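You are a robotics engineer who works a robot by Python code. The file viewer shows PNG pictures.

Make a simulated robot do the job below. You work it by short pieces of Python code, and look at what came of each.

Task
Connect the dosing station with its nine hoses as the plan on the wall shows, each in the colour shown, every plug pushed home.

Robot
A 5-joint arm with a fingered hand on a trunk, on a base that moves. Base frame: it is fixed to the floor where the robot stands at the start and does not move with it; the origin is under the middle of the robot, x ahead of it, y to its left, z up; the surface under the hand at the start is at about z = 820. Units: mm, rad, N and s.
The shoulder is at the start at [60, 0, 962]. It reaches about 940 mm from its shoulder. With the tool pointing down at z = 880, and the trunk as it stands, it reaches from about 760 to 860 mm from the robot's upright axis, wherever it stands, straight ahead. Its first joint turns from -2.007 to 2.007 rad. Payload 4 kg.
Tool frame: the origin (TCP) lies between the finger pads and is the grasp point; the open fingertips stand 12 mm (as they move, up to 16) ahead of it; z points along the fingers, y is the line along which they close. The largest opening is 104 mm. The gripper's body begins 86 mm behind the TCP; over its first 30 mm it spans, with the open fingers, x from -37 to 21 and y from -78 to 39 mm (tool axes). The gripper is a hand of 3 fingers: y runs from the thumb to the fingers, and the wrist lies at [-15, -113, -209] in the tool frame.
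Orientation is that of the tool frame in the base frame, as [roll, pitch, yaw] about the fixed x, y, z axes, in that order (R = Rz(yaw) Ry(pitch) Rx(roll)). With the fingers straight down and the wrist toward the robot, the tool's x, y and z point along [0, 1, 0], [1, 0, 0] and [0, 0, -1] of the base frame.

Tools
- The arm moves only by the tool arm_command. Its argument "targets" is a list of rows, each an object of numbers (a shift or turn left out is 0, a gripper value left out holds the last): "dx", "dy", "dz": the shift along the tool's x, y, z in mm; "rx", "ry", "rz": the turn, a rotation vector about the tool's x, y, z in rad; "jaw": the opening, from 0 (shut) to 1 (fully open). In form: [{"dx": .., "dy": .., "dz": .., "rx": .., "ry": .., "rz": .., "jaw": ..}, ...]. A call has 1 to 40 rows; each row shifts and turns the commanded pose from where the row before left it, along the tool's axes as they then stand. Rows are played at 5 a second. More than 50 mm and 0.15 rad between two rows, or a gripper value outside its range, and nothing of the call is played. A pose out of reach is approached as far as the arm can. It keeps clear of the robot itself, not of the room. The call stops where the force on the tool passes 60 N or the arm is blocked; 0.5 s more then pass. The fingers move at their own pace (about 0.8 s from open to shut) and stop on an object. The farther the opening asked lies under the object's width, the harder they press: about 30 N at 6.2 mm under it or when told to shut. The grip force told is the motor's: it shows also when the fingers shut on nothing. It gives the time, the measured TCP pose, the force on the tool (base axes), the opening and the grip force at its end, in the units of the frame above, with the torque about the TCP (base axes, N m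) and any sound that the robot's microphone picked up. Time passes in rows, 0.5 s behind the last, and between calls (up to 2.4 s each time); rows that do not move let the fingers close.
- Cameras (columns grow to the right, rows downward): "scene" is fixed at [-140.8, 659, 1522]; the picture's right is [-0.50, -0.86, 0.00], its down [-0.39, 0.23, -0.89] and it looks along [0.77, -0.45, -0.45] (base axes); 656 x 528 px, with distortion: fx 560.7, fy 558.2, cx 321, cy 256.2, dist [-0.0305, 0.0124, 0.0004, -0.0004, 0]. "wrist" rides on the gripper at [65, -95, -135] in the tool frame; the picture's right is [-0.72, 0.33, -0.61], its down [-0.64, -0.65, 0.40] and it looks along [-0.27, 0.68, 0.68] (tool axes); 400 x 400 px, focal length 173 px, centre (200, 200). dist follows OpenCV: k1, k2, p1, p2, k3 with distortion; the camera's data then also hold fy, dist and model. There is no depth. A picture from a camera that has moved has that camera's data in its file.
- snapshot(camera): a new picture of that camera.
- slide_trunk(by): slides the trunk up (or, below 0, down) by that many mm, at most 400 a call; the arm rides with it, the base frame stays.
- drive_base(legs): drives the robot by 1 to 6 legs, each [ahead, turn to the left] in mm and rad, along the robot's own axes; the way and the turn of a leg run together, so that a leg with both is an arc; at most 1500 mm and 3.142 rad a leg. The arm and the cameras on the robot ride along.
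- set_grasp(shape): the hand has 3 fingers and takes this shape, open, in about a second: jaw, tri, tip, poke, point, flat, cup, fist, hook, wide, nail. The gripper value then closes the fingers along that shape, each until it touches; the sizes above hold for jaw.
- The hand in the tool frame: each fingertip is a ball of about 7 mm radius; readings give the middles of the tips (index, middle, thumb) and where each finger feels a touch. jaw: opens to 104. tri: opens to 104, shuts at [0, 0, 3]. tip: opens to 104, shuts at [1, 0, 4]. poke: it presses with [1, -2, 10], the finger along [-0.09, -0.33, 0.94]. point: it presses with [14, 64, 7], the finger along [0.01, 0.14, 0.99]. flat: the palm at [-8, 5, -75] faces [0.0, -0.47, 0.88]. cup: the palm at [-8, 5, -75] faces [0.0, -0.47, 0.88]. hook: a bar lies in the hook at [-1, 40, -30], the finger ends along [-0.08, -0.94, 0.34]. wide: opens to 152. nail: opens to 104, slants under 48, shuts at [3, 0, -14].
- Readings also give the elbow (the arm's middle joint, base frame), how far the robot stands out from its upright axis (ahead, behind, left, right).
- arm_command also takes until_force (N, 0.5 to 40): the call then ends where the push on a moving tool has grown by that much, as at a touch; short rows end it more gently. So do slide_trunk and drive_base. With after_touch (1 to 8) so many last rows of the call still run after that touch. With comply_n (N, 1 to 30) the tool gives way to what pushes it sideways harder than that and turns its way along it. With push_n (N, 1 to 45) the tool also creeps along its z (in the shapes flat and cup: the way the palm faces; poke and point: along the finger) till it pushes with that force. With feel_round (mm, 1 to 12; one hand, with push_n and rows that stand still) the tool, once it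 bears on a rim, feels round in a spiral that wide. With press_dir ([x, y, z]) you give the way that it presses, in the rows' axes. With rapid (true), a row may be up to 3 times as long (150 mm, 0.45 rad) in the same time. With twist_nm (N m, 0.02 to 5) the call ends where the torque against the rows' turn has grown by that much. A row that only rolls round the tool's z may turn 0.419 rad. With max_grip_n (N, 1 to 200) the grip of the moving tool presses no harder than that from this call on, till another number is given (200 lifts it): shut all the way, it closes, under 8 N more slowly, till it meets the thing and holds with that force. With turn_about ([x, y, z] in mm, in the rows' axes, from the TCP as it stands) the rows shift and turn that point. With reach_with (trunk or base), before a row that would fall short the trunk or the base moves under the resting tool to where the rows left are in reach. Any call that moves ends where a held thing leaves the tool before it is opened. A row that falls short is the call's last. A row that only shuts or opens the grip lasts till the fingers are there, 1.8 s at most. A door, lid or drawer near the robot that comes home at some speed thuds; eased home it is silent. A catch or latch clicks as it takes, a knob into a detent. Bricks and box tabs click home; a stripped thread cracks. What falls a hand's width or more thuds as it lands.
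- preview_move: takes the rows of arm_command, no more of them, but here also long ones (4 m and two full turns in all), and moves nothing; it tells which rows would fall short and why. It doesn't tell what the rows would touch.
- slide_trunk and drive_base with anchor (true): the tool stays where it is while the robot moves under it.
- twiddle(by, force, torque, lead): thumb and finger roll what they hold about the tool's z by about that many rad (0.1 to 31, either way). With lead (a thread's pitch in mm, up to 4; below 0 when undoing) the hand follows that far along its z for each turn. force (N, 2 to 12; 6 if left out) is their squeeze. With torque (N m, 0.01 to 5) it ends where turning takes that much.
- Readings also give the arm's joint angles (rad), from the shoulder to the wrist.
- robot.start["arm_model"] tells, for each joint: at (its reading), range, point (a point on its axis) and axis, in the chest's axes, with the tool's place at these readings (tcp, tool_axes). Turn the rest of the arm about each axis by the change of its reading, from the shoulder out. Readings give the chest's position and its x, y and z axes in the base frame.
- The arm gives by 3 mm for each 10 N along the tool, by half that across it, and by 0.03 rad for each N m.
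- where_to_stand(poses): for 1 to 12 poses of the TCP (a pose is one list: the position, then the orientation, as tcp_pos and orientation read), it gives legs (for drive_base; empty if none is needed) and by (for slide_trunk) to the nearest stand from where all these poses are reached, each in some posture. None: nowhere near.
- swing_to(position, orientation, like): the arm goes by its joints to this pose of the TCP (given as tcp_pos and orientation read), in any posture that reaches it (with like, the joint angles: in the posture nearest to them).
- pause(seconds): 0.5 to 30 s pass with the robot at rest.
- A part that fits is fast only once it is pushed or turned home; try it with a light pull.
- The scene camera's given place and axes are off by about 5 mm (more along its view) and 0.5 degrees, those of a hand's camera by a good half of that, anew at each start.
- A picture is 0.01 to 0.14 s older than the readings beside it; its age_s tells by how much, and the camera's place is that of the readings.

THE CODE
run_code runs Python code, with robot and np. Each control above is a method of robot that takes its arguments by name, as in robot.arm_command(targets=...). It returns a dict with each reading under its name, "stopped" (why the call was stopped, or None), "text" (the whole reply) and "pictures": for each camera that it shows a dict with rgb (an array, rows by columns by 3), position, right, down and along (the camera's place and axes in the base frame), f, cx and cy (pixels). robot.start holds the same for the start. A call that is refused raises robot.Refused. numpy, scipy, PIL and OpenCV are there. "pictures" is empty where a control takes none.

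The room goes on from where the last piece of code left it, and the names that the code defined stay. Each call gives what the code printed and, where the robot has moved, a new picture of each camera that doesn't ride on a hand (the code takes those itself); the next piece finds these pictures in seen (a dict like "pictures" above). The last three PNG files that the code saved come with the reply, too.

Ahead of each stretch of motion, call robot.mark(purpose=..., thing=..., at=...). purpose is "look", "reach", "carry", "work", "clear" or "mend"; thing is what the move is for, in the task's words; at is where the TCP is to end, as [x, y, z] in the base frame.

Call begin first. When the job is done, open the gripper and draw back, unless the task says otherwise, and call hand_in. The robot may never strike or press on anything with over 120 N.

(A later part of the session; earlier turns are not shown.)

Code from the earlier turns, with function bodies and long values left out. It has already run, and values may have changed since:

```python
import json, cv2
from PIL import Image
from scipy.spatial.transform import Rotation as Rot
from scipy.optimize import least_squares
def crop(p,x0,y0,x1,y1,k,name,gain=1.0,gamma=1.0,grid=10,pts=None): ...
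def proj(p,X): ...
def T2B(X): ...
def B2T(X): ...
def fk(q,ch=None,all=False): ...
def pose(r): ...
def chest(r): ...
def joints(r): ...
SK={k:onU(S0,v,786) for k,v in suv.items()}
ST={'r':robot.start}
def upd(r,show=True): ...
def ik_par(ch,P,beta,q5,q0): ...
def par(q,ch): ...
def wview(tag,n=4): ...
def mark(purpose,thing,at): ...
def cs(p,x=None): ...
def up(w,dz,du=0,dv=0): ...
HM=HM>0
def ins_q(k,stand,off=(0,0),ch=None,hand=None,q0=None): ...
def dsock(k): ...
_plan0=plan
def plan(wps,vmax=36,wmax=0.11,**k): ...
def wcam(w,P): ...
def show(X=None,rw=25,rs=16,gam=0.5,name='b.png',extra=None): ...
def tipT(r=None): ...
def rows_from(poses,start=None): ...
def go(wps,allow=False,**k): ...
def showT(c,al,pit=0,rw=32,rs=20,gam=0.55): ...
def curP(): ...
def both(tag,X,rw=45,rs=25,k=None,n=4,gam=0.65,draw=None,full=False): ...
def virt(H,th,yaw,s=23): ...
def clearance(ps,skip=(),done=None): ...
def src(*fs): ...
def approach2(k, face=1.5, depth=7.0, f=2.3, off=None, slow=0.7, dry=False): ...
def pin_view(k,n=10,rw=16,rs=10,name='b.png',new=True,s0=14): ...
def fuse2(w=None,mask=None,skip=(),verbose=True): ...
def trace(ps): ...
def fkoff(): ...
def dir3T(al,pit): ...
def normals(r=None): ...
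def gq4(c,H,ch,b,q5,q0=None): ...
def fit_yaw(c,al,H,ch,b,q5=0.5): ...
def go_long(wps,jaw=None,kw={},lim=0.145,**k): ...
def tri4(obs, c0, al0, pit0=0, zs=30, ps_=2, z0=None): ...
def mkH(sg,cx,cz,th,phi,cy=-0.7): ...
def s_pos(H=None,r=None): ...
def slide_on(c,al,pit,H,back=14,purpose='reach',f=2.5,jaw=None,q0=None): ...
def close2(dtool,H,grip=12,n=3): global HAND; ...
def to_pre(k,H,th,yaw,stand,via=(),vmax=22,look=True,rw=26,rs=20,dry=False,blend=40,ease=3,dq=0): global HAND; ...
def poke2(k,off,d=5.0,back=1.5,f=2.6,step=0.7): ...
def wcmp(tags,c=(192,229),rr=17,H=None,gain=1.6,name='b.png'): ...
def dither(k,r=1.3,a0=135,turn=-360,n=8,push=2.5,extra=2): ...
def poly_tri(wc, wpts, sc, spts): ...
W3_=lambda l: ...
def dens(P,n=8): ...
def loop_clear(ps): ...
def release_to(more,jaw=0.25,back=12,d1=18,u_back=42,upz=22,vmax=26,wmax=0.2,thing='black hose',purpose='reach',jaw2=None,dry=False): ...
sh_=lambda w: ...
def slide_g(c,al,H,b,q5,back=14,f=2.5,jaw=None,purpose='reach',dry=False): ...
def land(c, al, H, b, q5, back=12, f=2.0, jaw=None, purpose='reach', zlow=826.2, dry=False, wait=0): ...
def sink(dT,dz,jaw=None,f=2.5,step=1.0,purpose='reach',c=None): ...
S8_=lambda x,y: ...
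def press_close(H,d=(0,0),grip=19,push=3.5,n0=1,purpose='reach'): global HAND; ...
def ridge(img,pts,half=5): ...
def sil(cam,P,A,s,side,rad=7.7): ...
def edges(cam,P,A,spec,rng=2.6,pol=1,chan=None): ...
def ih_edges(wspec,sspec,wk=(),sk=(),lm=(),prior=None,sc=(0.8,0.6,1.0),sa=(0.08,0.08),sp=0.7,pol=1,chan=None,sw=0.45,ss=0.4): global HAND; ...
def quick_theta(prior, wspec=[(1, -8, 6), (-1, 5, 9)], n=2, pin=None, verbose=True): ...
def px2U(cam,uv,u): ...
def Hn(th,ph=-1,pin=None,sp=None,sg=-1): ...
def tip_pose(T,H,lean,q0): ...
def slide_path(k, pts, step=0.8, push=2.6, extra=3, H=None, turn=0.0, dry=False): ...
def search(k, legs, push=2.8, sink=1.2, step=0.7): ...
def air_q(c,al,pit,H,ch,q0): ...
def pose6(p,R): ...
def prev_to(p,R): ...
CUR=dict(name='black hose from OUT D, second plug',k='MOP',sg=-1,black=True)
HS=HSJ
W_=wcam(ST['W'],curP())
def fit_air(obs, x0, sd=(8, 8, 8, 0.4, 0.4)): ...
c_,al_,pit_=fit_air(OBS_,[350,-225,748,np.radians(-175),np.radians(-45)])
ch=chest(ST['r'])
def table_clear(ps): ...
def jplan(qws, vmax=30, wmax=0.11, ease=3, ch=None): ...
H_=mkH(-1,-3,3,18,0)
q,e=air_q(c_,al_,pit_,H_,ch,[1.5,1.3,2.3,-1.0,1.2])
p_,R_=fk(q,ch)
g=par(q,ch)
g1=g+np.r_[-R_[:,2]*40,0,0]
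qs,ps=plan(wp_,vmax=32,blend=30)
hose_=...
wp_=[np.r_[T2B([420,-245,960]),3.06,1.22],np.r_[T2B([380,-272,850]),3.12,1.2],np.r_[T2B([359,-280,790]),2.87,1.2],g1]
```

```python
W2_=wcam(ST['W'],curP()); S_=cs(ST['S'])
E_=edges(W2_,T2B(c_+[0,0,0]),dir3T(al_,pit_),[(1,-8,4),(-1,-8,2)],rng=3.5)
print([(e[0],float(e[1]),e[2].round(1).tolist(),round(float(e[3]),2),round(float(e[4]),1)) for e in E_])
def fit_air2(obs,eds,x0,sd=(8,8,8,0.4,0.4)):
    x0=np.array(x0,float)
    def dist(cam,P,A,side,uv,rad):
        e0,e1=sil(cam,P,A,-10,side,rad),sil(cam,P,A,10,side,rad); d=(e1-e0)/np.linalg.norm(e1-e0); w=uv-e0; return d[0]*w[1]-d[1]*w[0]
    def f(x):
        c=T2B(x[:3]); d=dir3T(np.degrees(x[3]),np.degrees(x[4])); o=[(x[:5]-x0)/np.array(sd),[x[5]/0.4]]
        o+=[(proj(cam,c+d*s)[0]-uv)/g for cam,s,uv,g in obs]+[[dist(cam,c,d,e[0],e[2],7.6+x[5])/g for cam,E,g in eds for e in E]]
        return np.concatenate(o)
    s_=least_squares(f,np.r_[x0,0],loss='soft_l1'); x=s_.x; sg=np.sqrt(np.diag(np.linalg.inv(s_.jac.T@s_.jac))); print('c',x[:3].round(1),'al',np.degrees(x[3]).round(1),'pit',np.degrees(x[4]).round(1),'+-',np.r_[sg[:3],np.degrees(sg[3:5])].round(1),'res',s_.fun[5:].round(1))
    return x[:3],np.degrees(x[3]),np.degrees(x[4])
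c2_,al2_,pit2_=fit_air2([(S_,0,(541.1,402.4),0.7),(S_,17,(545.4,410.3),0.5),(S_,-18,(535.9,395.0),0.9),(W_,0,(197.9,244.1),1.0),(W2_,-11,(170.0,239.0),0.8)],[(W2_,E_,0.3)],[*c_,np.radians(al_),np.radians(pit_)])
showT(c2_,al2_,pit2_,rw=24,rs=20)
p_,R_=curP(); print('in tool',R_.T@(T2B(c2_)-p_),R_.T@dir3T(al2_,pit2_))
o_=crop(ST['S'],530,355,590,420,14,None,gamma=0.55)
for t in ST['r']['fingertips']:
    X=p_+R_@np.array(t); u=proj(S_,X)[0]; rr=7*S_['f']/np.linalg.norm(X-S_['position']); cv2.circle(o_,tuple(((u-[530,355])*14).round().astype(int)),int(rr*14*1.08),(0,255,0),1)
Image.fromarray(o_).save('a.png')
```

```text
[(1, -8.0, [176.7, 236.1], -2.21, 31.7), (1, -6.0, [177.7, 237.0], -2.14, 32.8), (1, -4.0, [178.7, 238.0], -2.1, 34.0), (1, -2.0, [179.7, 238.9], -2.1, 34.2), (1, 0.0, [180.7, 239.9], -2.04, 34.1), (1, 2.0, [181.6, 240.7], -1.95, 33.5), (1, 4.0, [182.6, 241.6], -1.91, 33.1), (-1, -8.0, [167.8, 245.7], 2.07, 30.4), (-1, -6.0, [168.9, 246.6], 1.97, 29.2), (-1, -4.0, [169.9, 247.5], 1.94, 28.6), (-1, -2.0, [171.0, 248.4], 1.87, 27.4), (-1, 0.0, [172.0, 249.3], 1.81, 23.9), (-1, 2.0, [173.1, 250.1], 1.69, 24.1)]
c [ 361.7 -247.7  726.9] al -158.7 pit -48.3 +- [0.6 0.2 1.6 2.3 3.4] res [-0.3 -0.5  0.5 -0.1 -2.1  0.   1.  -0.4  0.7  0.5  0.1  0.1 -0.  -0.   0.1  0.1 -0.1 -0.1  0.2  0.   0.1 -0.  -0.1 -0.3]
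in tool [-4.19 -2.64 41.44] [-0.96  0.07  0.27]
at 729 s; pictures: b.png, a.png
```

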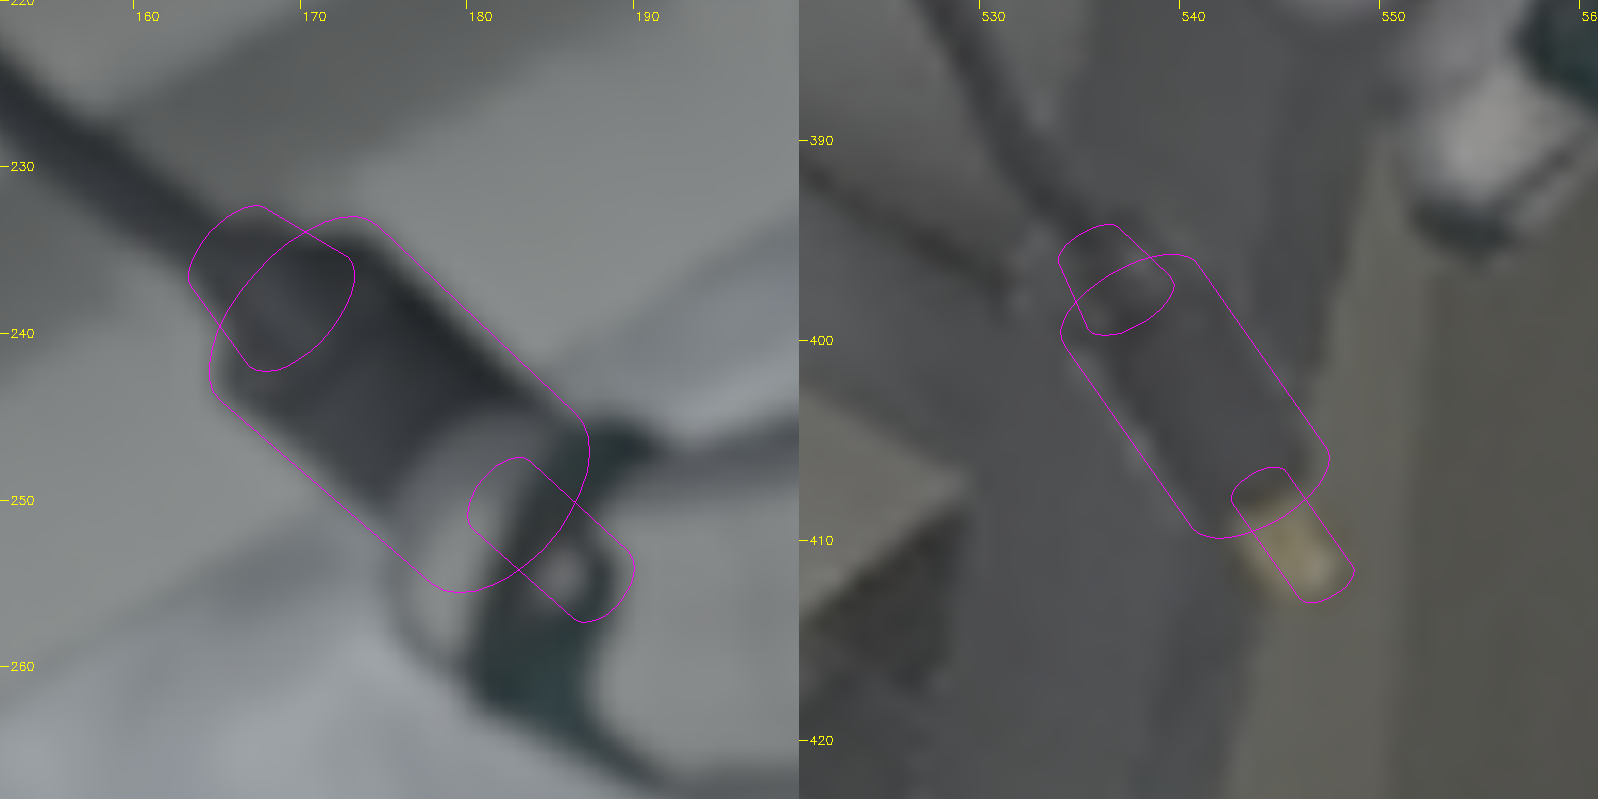

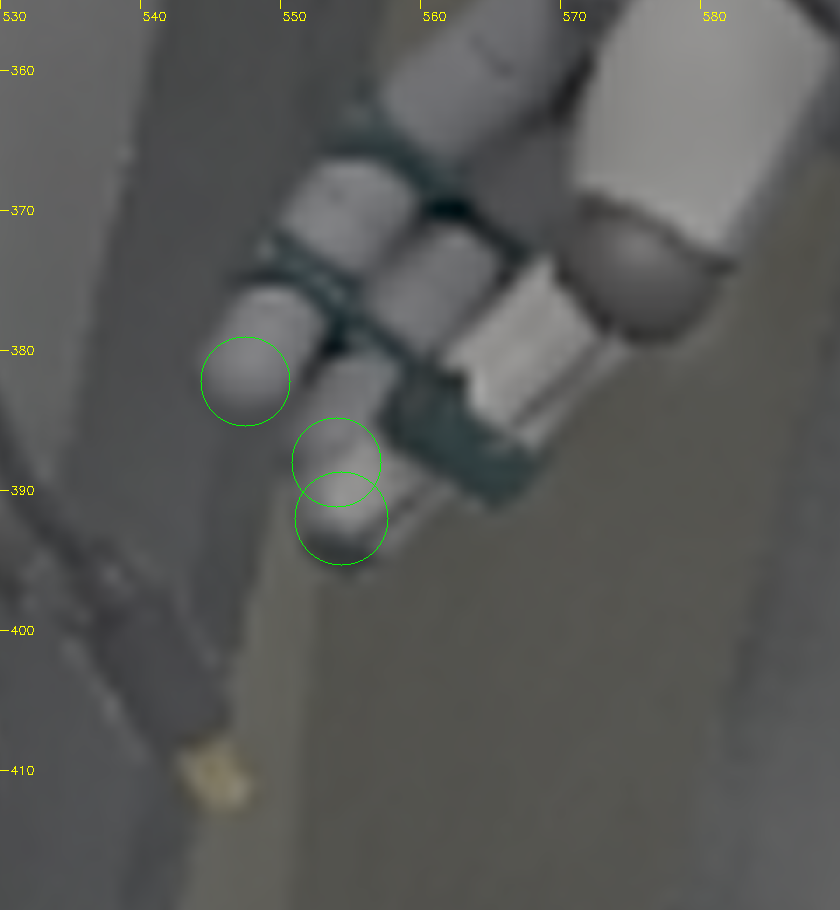

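```python
c_,al_,pit_=np.array([361.8,-247.7,726.8]),-159.0,-50.5
H_=mkH(-1,-3,1.5,18,0); ch=chest(ST['r']); o_=fkoff(); print('fkoff',o_)
q,e=air_q(c_-o_,al_,pit_,H_,ch,joints(ST['r'])); p_,R_=fk(q,ch); g=par(q,ch); print(q.round(2),e)
qs,ps=plan([g+np.r_[-R_[:,2]*16,0,0],g],vmax=11,wmax=0.05,blend=8,ease=2); print(len(qs),table_clear(ps))
rows=rows_from(ps,start=fk(joints(ST['r']),ch)); assert 'every row' in robot.preview_move(targets=rows)['text']
mark('reach',CUR['name'],g[:3]); r=upd(robot.arm_command(targets=rows))
both('around',T2B(c_),n=12,rw=25,rs=20); showT(c_,al_,pit_,rw=24,rs=20)
p_,R_=curP(); print('in tool',R_.T@(T2B(c_)-p_),R_.T@dir3T(al_,pit_))
o_=crop(ST['S'],520,380,565,420,22,None,gamma=0.55)
for t in ST['r']['fingertips']+[[6,8,3.5],[-11,8,4]]:
    X=p_+R_@np.array(t); u=proj(S_,X)[0]; rr=7*S_['f']/np.linalg.norm(X-S_['position']); cv2.circle(o_,tuple(((u-[520,380])*22).round().astype(int)),int(rr*22*1.08),(0,255,0) if abs(t[1])>10 else (255,255,0),1)
Image.fromarray(o_).save('a.png')
```

```text
fkoff [-0.92  1.49 -0.11]
[ 1.48  1.57  2.32 -1.4   1.21] 9.182795242371041e-13
6 (42.1, 6, 5)
t 730.1 stop None tcpT [ 363.84 -250.    727.5 ] F_T [0.27 0.46 0.1 ] Tq [-0.02 -0.01  0.  ] w 36.6 gf 0.1 tips [[5.6, 25.2, 3.2], [-12.1, 24.4, 3.7], [0.1, -24.4, 2.7]] q [ 1.48  1.58  2.32 -1.41  1.21] base [ 105.03 -373.26] 90.8 cz 1238.7 {"joints allow a turn about the tool's z of": [0.0, 0.0]}
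in tool [-0.83 -2.7   1.39] [-0.95 -0.    0.31]
at 730 s; pictures: scene, b.png, a.png
```

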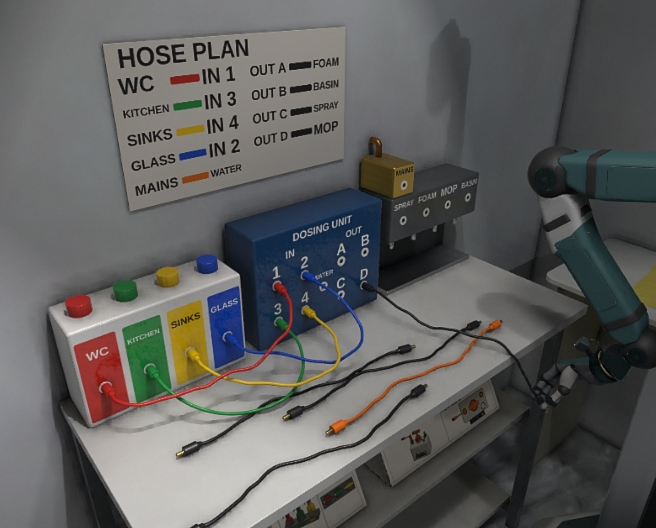

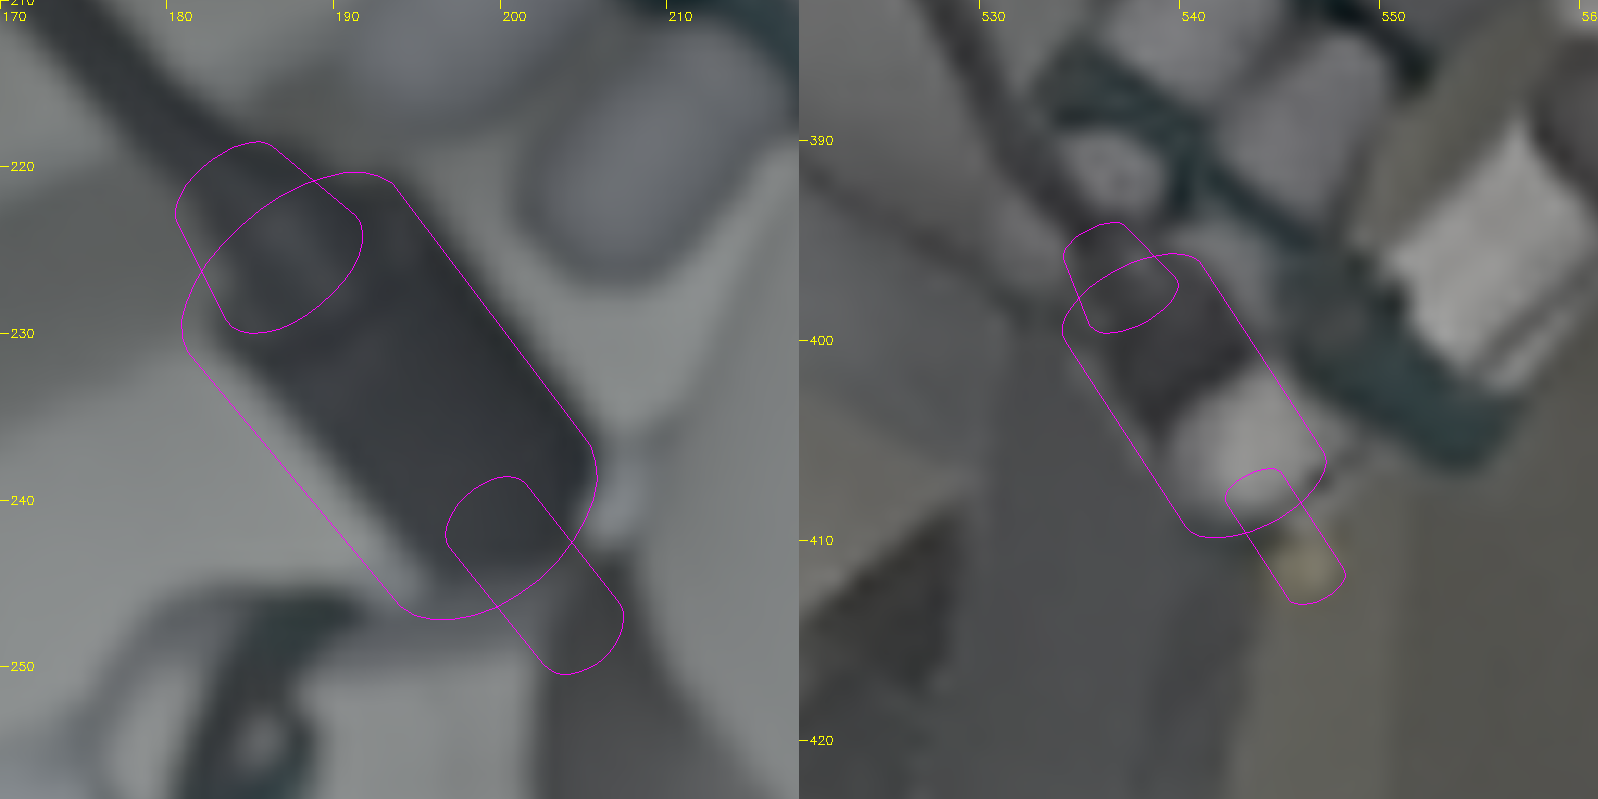

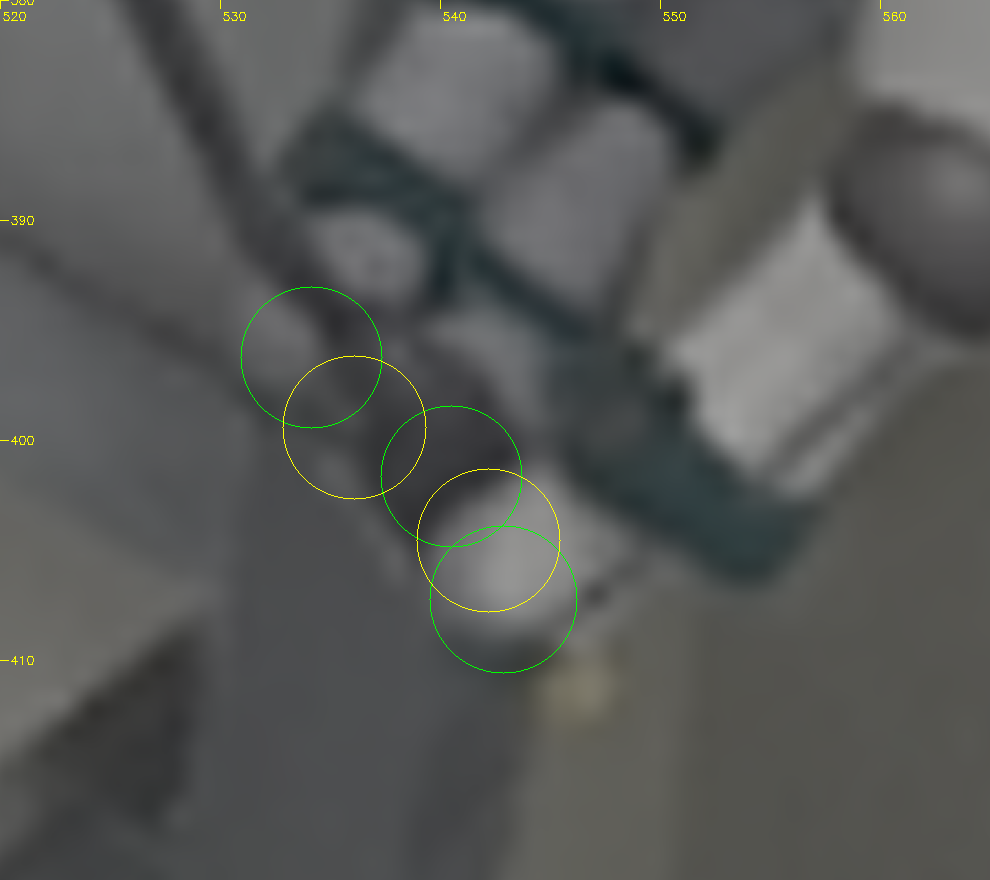

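```python
def vis(p,R,X,cam=None):
    cam=cam or cs(ST['S']); o=np.array(cam['position']); d=(o-X)/np.linalg.norm(o-X); C=p+HS[:,:3]@R.T-X; t=C@d; dist=np.linalg.norm(C-np.outer(t,d),axis=1)-HS[:,3]; dist[t<0]=99; i=int(dist.argmin()); return round(float(dist[i]),1),i
HAND=mkH(-1,-3,1.5,17,-3); ch=chest(ST['r']); Hv=virt(HAND,16,-2); gM=par(ins_q('MOP',14,hand=Hv),ch); print(B2T(gM[:3]),gM[3:])
for dq in (-0.9,-0.7,-0.5,-0.3,0,0.3,0.5,0.7,0.9,1.2,1.6):
    g_=up(gM,0,-16); g_[4]+=dq; q,e=ik_par(ch,g_[:3],g_[3],g_[4],ins_q('MOP',14,hand=Hv)); p_,R_=fk(q,ch); a_=B2T(R_@HAND['a']); X=p_+R_@(HAND['c']+19*HAND['a']); vd=X-S_['position']; vd/=np.linalg.norm(vd)
    print(dq,'heading',np.degrees(np.arctan2(a_[1],a_[0])).round(),'pit',np.degrees(np.arcsin(a_[2])).round(),vis(p_,R_,X),'view in tool',(R_.T@vd).round(2),'angle to axis',np.degrees(np.arccos(vd@R_@HAND['a'])).round(),clearance([(p_,R_)]))
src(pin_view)
```

```text
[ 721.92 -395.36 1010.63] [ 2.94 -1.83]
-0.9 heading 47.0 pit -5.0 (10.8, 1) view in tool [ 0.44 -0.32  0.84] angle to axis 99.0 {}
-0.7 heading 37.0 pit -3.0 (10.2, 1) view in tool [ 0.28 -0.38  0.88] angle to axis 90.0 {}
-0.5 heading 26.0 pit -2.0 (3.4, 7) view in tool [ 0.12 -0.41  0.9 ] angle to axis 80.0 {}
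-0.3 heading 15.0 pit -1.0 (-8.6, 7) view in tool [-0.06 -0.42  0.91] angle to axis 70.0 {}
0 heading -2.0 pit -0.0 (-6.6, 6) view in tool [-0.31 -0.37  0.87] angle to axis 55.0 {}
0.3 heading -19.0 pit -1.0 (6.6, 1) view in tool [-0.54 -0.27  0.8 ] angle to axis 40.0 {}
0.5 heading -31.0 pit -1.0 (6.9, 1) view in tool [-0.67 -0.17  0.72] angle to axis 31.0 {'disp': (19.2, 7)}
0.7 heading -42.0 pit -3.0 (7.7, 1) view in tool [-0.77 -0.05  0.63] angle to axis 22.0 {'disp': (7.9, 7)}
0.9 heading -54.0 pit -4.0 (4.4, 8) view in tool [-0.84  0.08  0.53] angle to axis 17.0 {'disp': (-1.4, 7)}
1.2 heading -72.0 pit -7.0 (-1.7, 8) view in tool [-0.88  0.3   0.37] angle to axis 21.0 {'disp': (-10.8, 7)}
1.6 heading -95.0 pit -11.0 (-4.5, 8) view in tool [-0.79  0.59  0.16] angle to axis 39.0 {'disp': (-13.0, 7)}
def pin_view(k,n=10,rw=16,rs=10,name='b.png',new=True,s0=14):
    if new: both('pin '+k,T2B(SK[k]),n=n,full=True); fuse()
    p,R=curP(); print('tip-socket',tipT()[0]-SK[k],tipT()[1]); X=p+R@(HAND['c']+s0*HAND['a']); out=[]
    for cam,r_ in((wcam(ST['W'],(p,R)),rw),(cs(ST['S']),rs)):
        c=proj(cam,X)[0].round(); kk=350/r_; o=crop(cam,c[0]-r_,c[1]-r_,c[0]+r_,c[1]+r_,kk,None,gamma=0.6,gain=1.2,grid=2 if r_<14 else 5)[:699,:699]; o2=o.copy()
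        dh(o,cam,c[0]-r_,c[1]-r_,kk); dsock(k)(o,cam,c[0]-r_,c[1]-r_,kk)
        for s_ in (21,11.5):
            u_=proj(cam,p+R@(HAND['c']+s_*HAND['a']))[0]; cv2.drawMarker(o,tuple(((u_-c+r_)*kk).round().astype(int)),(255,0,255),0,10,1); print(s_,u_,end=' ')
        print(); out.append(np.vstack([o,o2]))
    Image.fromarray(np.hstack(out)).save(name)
at 730 s; pictures: none, as the robot has not moved
```

```python
mark('reach',CUR['name'],pose(ST['r'])[0])
r=upd(robot.arm_command(targets=[dict(dx=0.9,dy=-0.5,jaw=0.2),dict(jaw=0.0),{},{}],max_grip_n=14)); normals()
HAND=mkH(-1,-3,1.5,17,-2)
both('closed',pose(r)[0],n=8,rw=25,rs=20); p_,R_=curP(); pf,Rf=fk(joints(r),chest(r)); print('reading-fk',B2T(p_-pf))
show(p_+R_@(HAND['c']+4*HAND['a']),rw=24,rs=16,gam=0.5)
```

```text
t 732.2 stop None tcpT [ 364.84 -248.74  729.1 ] F_T [-0.38  0.16  0.8 ] Tq [-0.03 -0.01 -0.02] w 13.9 gf 14.0 tips [[6.1, 11.6, 3.0], [-11.7, 12.1, 4.8], [1.2, -14.1, 2.4]] q [ 1.48  1.58  2.32 -1.41  1.21] base [ 105.03 -373.26] 90.8 cz 1238.7 {'mean force': [0.09, -0.14, 0.04], 'touch': [[6.1, 7.0, 2.1], [-10.4, 6.7, 4.7], [1.6, -8.6, 1.6]], "joints allow a turn about the tool's z of": [0.0, 0.0]}
normals [[0.0, -4.6, -0.9], [1.3, -5.4, -0.1], [0.4, 5.5, -0.8]]
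reading-fk [0.58 1.03 0.8 ]
at 732 s; pictures: scene, b.png
```

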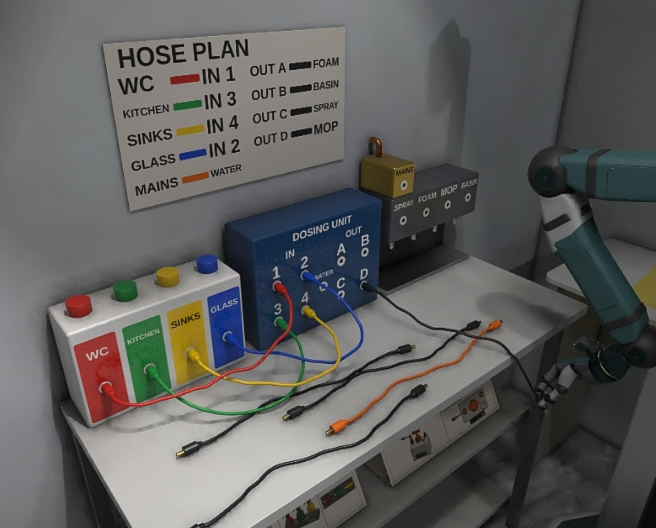

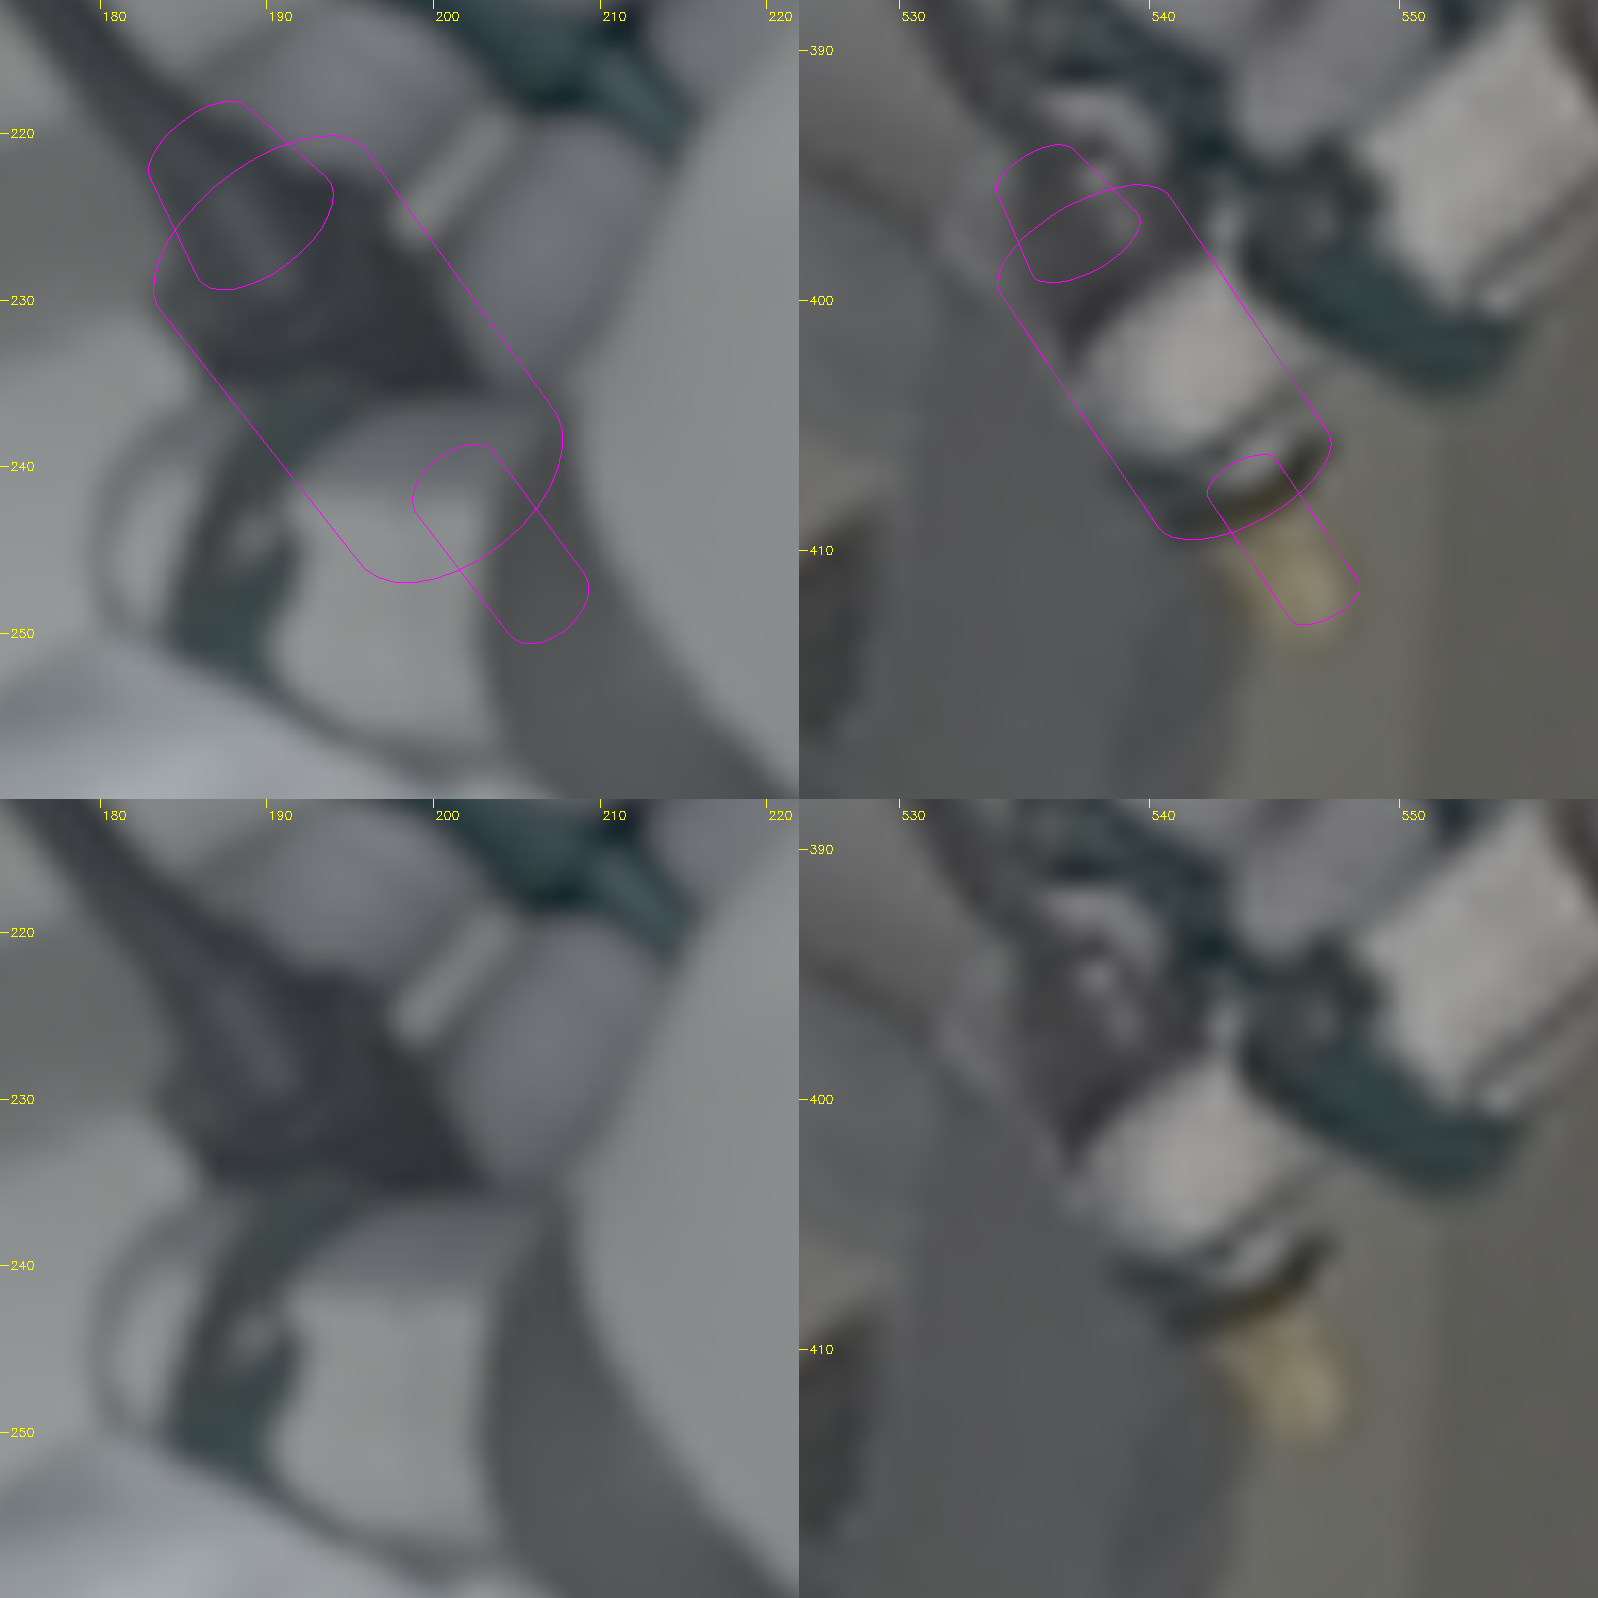

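```python
HAND=mkH(-1,-4,1.8,18,-1,cy=-1.0); HJ0=dict(HAND); ch=chest(ST['r']); Hv=virt(HAND,16,-2); o_=fkoff()
gM=par(ins_q('MOP',12,hand=Hv),ch); gP=up(gM,0,-12); gP[4]+=0.36; g0=par(joints(ST['r']),ch)
wp_=[np.r_[T2B([360,-268,785]),2.86,1.2],np.r_[T2B([378,-275,850]),3.12,1.15],np.r_[T2B([428,-305,945]),3.08,0.75],np.r_[T2B([520,-392,1005]),2.98,-0.15],np.r_[T2B([630,-415,1016]),2.95,-1.0],gP]
qs,ps=_plan0(wp_,vmax=34,wmax=0.135,blend=45,ease=3); print(len(qs),np.array(qs)[:,2].max().round(2),np.array(qs)[:,0].max().round(2),table_clear(ps),clearance(ps)); trace(ps[::2])
print([round(float(np.linalg.norm(B2T(p+R@(HAND['c']-18*HAND['a']))-(SK['D']-[30,0,0])))) for p,R in ps[::2]])
print(robot.preview_move(targets=rows_from(ps))['text'][:100],max(np.linalg.norm([r_['rx'],r_['ry'],r_['rz']]) for r_ in rows_from(ps)))
```

```text
28 2.48 1.78 (22.9, 4, 4) {'disp': (23.0, 7)}
[[364, -251, 733, -161, -48], [362, -260, 762, -165, -38], [368, -271, 812, -167, -23], [390, -282, 872, -163, -16], [420, -301, 926, -152, -16], [448, -324, 957, -139, -17], [474, -349, 975, -126, -17], [501, -373, 992, -113, -15], [530, -390, 1003, -98, -13], [563, -401, 1009, -82, -11], [596, -408, 1013, -67, -8], [633, -410, 1014, -51, -6], [674, -404, 1013, -35, -4], [706, -397, 1012, -23, -3]]
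[411, 406, 393, 371, 357, 352, 352, 355, 354, 349, 342, 333, 319, 308]
every row is in reach
fingertips at the last pose, as now bent (base frame): [[759.0, -274.0, 1003.0 0.14741898055163422
at 732 s; pictures: scene
```

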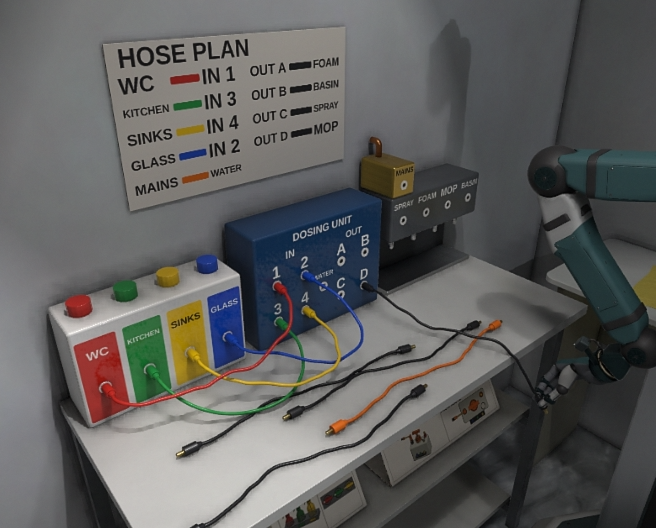

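```python
mark('carry',CUR['name']+' to MOP',gM[:3]); r=go_long(wp_,vmax=34,wmax=0.133,blend=45,ease=3); normals()
both('pin MOP',T2B(SK['MOP']),n=4); fuse2(mask=HM); pin_view('MOP',new=False,rw=20,rs=10,s0=8); print(ST['W'].get('age_s'),r['t'])
```

```text
29 {'disp': (23.0, 7)}
t 738.4 stop None tcpT [ 710.61 -395.17 1012.9 ] F_T [ 0.46  0.33 -0.6 ] Tq [ 0.01 -0.02  0.01] w 13.1 gf 14.8 tips [[6.6, 11.1, 3.9], [-12.6, 10.6, 3.0], [0.6, -15.2, 1.5]] q [ 1.66  0.84  1.39  0.7  -1.48] base [ 105.03 -373.26] 90.8 cz 1239.9 {'touch': [[5.5, 6.7, 2.3], [-11.1, 7.2, 5.4], [0.3, -9.5, 2.5]], "joints allow a turn about the tool's z of": [0.0, -0.349]}
  err [-0.26  0.36  1.61]
normals [[-1.1, -4.4, -1.6], [1.5, -3.4, 2.4], [-0.3, 5.7, 1.0]]
fuse ['WATER', 'A', 'B', 'C', 'SPRAY', 'BASIN', '4', 'D'] shift [ 1.09  0.82 -0.75] res/sg [-0.1  0.1  0.5 -0.3  0.4 -0.2  0.1  0.5 -0.3  0.2  0.3 -0.7 -0.8  0.7 -0.   0.1] vs reading [ 0.66  1.07 -0.56] [('4', [3.5, -1.2], 6.2), ('D', [1.7, -1.8], 6.2)]
tip-socket [-26.03  -9.02   0.68] [-21.22  -2.51]
21 [205.49 246.75] 11.5 [201.36 241.31] 
21 [459.08 206.6 ] 11.5 [461.12 207.79] 
0.044 738.4
at 739 s; pictures: scene, b.png
```

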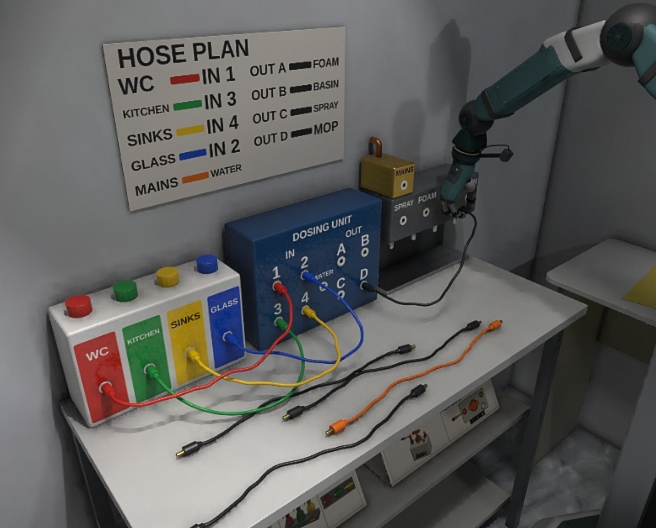

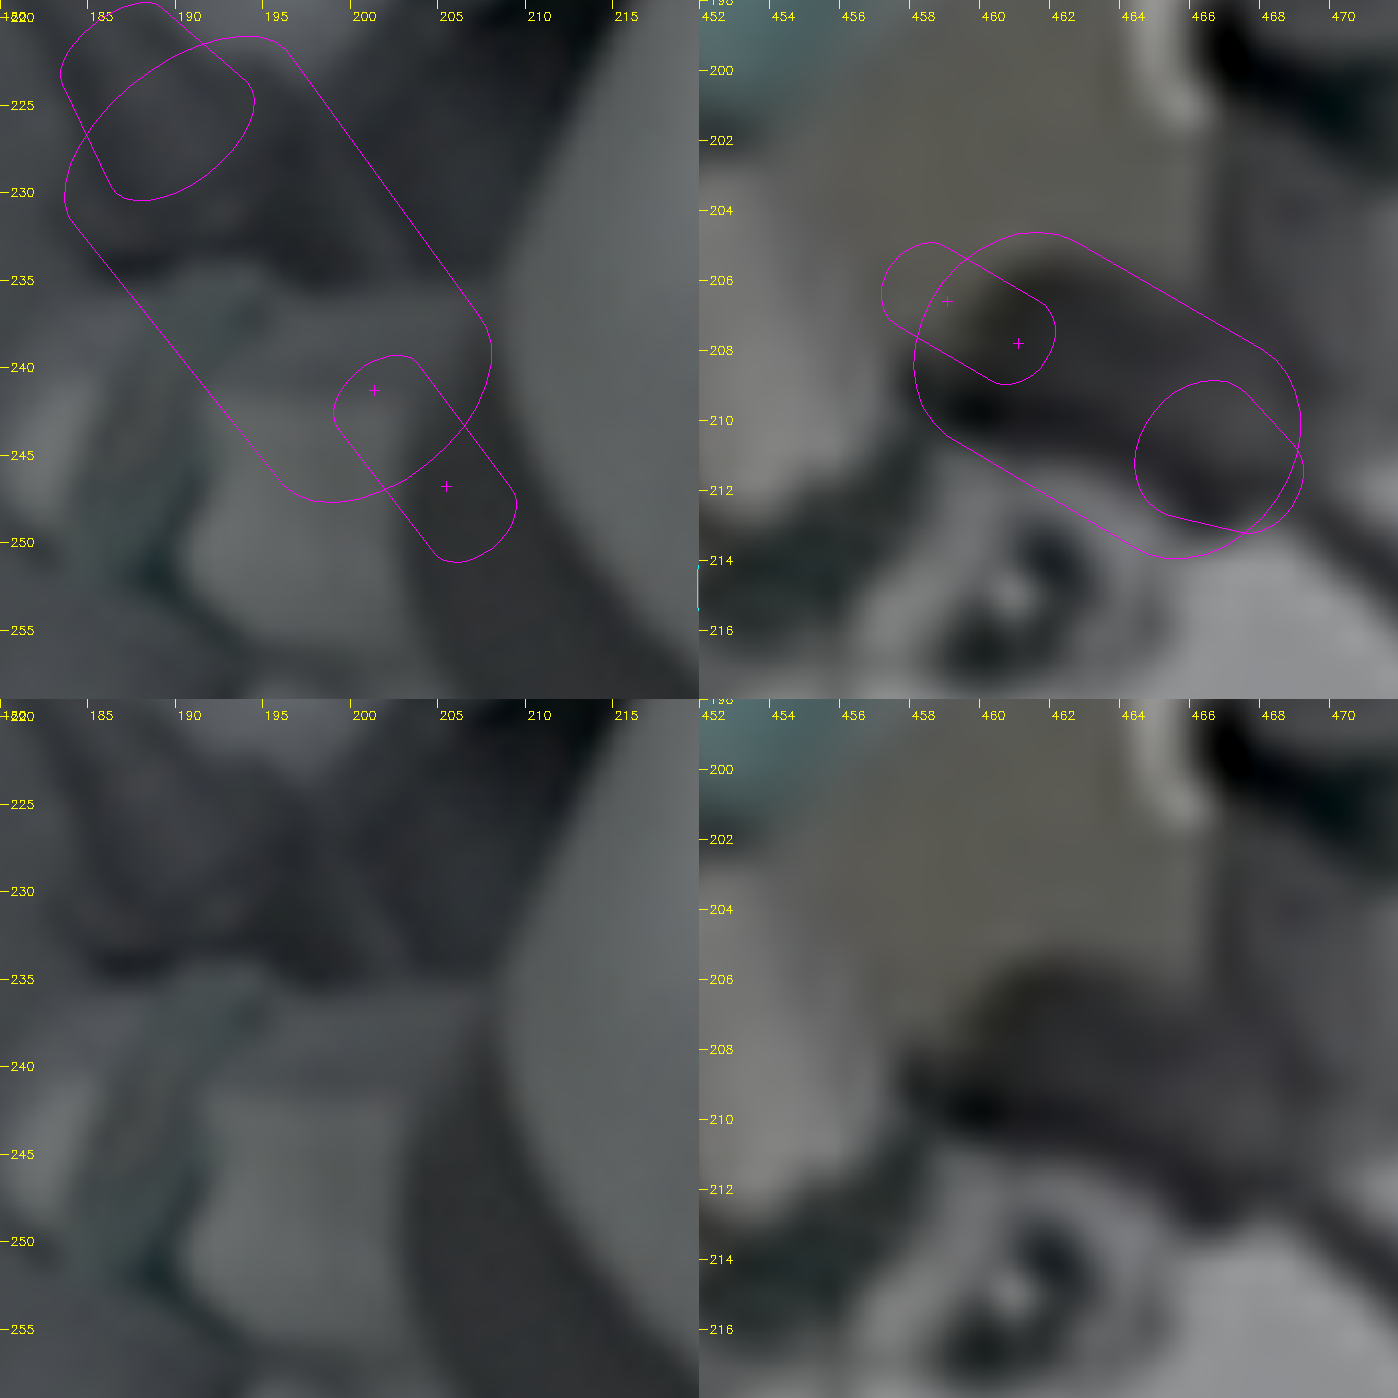

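```python
def enh(cam,x0,y0,x1,y1,k,lo=None,hi=None,sat=1.0):
    im=cam['rgb'].astype(float); sub=im[int(y0):int(y1),int(x0):int(x1)].mean(2); lo=np.percentile(sub,1) if lo is None else lo; hi=np.percentile(sub,90) if hi is None else hi
    g=im.mean(2,keepdims=True); im=g+(im-g)*sat; return crop(dict(rgb=(im-lo)/(hi-lo)*255),x0,y0,x1,y1,k,None,gamma=0.8,grid=5)
o1_=enh(ST['S'],446,194,478,222,28,sat=2); o2_=enh(ST['W'],176,212,216,247,22.4)
Image.fromarray(np.hstack([o1_[:780],o2_[:780]])).save('a.png')
print(ST['S']['rgb'][202:211,454:464].mean(2).round().astype(int))
print((ST['S']['rgb'][200:211,454:466,0].astype(float)-ST['S']['rgb'][200:211,454:466,2]).round().astype(int))
```

```text
[[29 37 37 36 37 36 36 35 36 36]
 [39 39 37 37 37 36 36 36 36 36]
 [45 39 36 36 36 36 35 37 36 36]
 [49 42 39 36 36 36 36 36 29 30]
 [53 43 44 34 34 34 28 13 10 14]
 [57 50 45 36 35 29 14  8 10 11]
 [63 57 47 39 21 19 12  9 11 13]
 [64 61 49 43 10  8  5  7 10 13]
 [68 65 57 40 18  7  2  5  6  8]]
[[-13  -9  -5  -1   2   4   4   4   5   5   5   4]
 [ -7  -4   0   2   4   4   4   5   5   5   5   4]
 [ -2   0   2   4   5   5   5   4   5   4   4   3]
 [  0   1   4   5   6   5   5   4   4   4   3   2]
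 [  0   1   2   4   6   6   5   4   3   2   3   2]
 [  0   0   2   4   5   5   5   4   2   2   2   2]
 [  0   0   0   2   4   5   4   2   1   0   0   0]
 [  1   0   0   2   2   3   2   1   0  -1  -1  -1]
 [  1   0   0   0   0   1   1   0  -1  -2  -2  -2]
 [  1   0   0  -1  -1  -1   0   0  -1  -1  -1  -2]
 [  1   0  -1  -2  -2  -2  -1  -1  -2  -2  -1  -1]]
at 739 s; pictures: a.png
```

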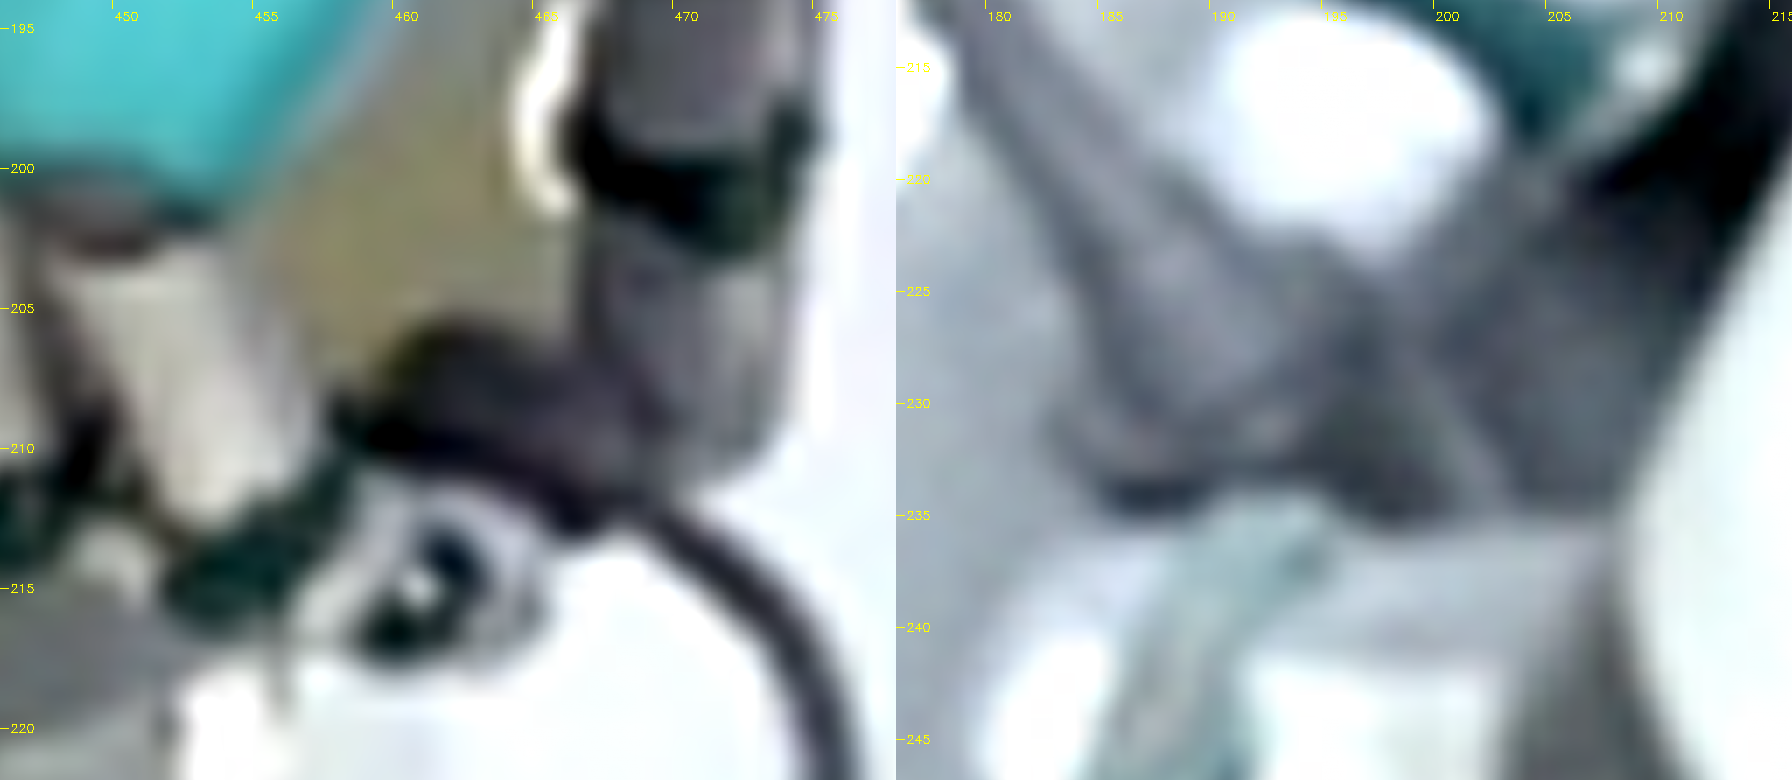

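```python
HAND=mkH(-1,-3.8,2.0,17.5,-1,cy=-1.0); o_=fkoff(); print('fkoff',o_)
gM=par(ins_q('MOP',9+o_[0],off=(-o_[1],-o_[2]),hand=HAND),chest(ST['r']))
mark('carry',CUR['name']+' to MOP',gM[:3]); r=go([gM],vmax=14,wmax=0.1,ease=1.5); normals()
ST['W']=wview('pre MOP',3); fuse2(mask=HM); print('tip-socket',tipT()[0]-SK['MOP'],tipT()[1])
t_=approach2('MOP',face=3,depth=8.5,f=2.6); normals()
both('in MOP',T2B(SK['MOP']),n=4); fuse2(mask=HM); show(rw=26,rs=14,gam=0.45,extra=dsock('MOP')); print(tipT()[0]-SK['MOP'])
```

```text
fkoff [ 1.22  1.73 -1.65]
5 rows max 4.0 0.099 every row is in reach
t 740.8 stop None tcpT [ 723.99 -397.64 1013.7 ] F_T [ 0.46  0.33 -0.8 ] Tq [-0.01  0.    0.01] w 12.9 gf 13.6 tips [[5.0, 10.5, 2.7], [-9.6, 10.6, 4.3], [0.3, -13.3, 1.7]] q [ 1.66  0.84  1.42  0.66 -1.83] base [ 105.03 -373.26] 90.8 cz 1239.9 {'touch': [[3.4, 6.9, 1.4], [-9.1, 7.0, 4.9], [-0.1, -9.1, 3.1]], "joints allow a turn about the tool's z of": [0.0, 0.0]}
  err [-0.78 -0.33  1.58] [ 2.9  3.4 -4.8]
normals [[-1.6, -3.6, -1.3], [0.5, -3.6, 0.6], [-0.4, 4.2, 1.4]]
fuse ['WATER', 'A', 'B', 'C', 'BASIN', '3', '4', '2', 'D'] shift [ 1.    0.84 -0.93] res/sg [ 0.5 -0.1  0.3  0.4  0.3  0.4  0.1  0.4  0.2 -0.6 -0.  -0.9 -0.8  0.2 -1.1 -0.3 -0.1  0.7] vs reading [ 0.24  1.76 -1.4 ] [('3', [1.8, -0.4], 7.6), ('4', [3.7, -1.0], 7.5), ('2', [2.4, 0.3], 9.8), ('D', [3.0, -2.5], 7.2)]
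tip-socket [-10.77  -0.41   1.73] [-0.66 -0.2 ]
side corr [ 0.37 -1.74] turn [-0.66 -0.2 ]
14 rows, slow from 5 {'disp': (4.3, 1)}
t 743.4 stop stopped in row 9: the force on the tool changed by as much as was asked; the commanded pose now lies on the row's line, as far along as the tool got tcpT [ 737.48 -396.79 1010.6 ] F_T [-1.66 -0.25 -0.5 ] Tq [-0.02 -0.02  0.  ] w 11.9 gf 13.8 tips [[4.4, 10.9, 4.0], [-10.4, 11.6, 3.8], [0.3, -13.3, 1.7]] q [ 1.65  0.88  1.35  0.69 -1.84] base [ 105.03 -373.26] 90.8 cz 1239.9 {'touch': [[3.4, 7.1, 1.9], [-9.6, 7.2, 6.0], [-0.8, -9.2, 3.4]], "joints allow a turn about the tool's z of": [0.0, 0.0], 'stopped in row 9': "the force on the tool changed by as much as was asked; the commanded pose now lies on the row's line, as far along as the tool got"}
tip-socket [ 2.49 -1.04  0.01]
normals [[-1.0, -3.8, -2.1], [0.8, -4.4, 2.2], [-1.1, 4.1, 1.7]]
fuse ['WATER', 'A', 'B', 'C', 'SPRAY', 'BASIN', '3', '4', 'D'] shift [ 0.44  0.73 -0.89] res/sg [ 0.4 -0.1 -0.1  0.  -0.   0.2  0.4 -0.  -0.3  0.3  0.2 -0.6  0.1 -0.5 -0.4  0.8 -0.   0.2] vs reading [ 0.08  1.08 -0.81] [('3', [0.9, -0.5], 7.1), ('4', [3.8, -1.9], 6.2), ('D', [1.0, -1.1], 7.2)]
[ 2.57 -0.02 -0.75]
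at 743 s; pictures: scene, b.png
```

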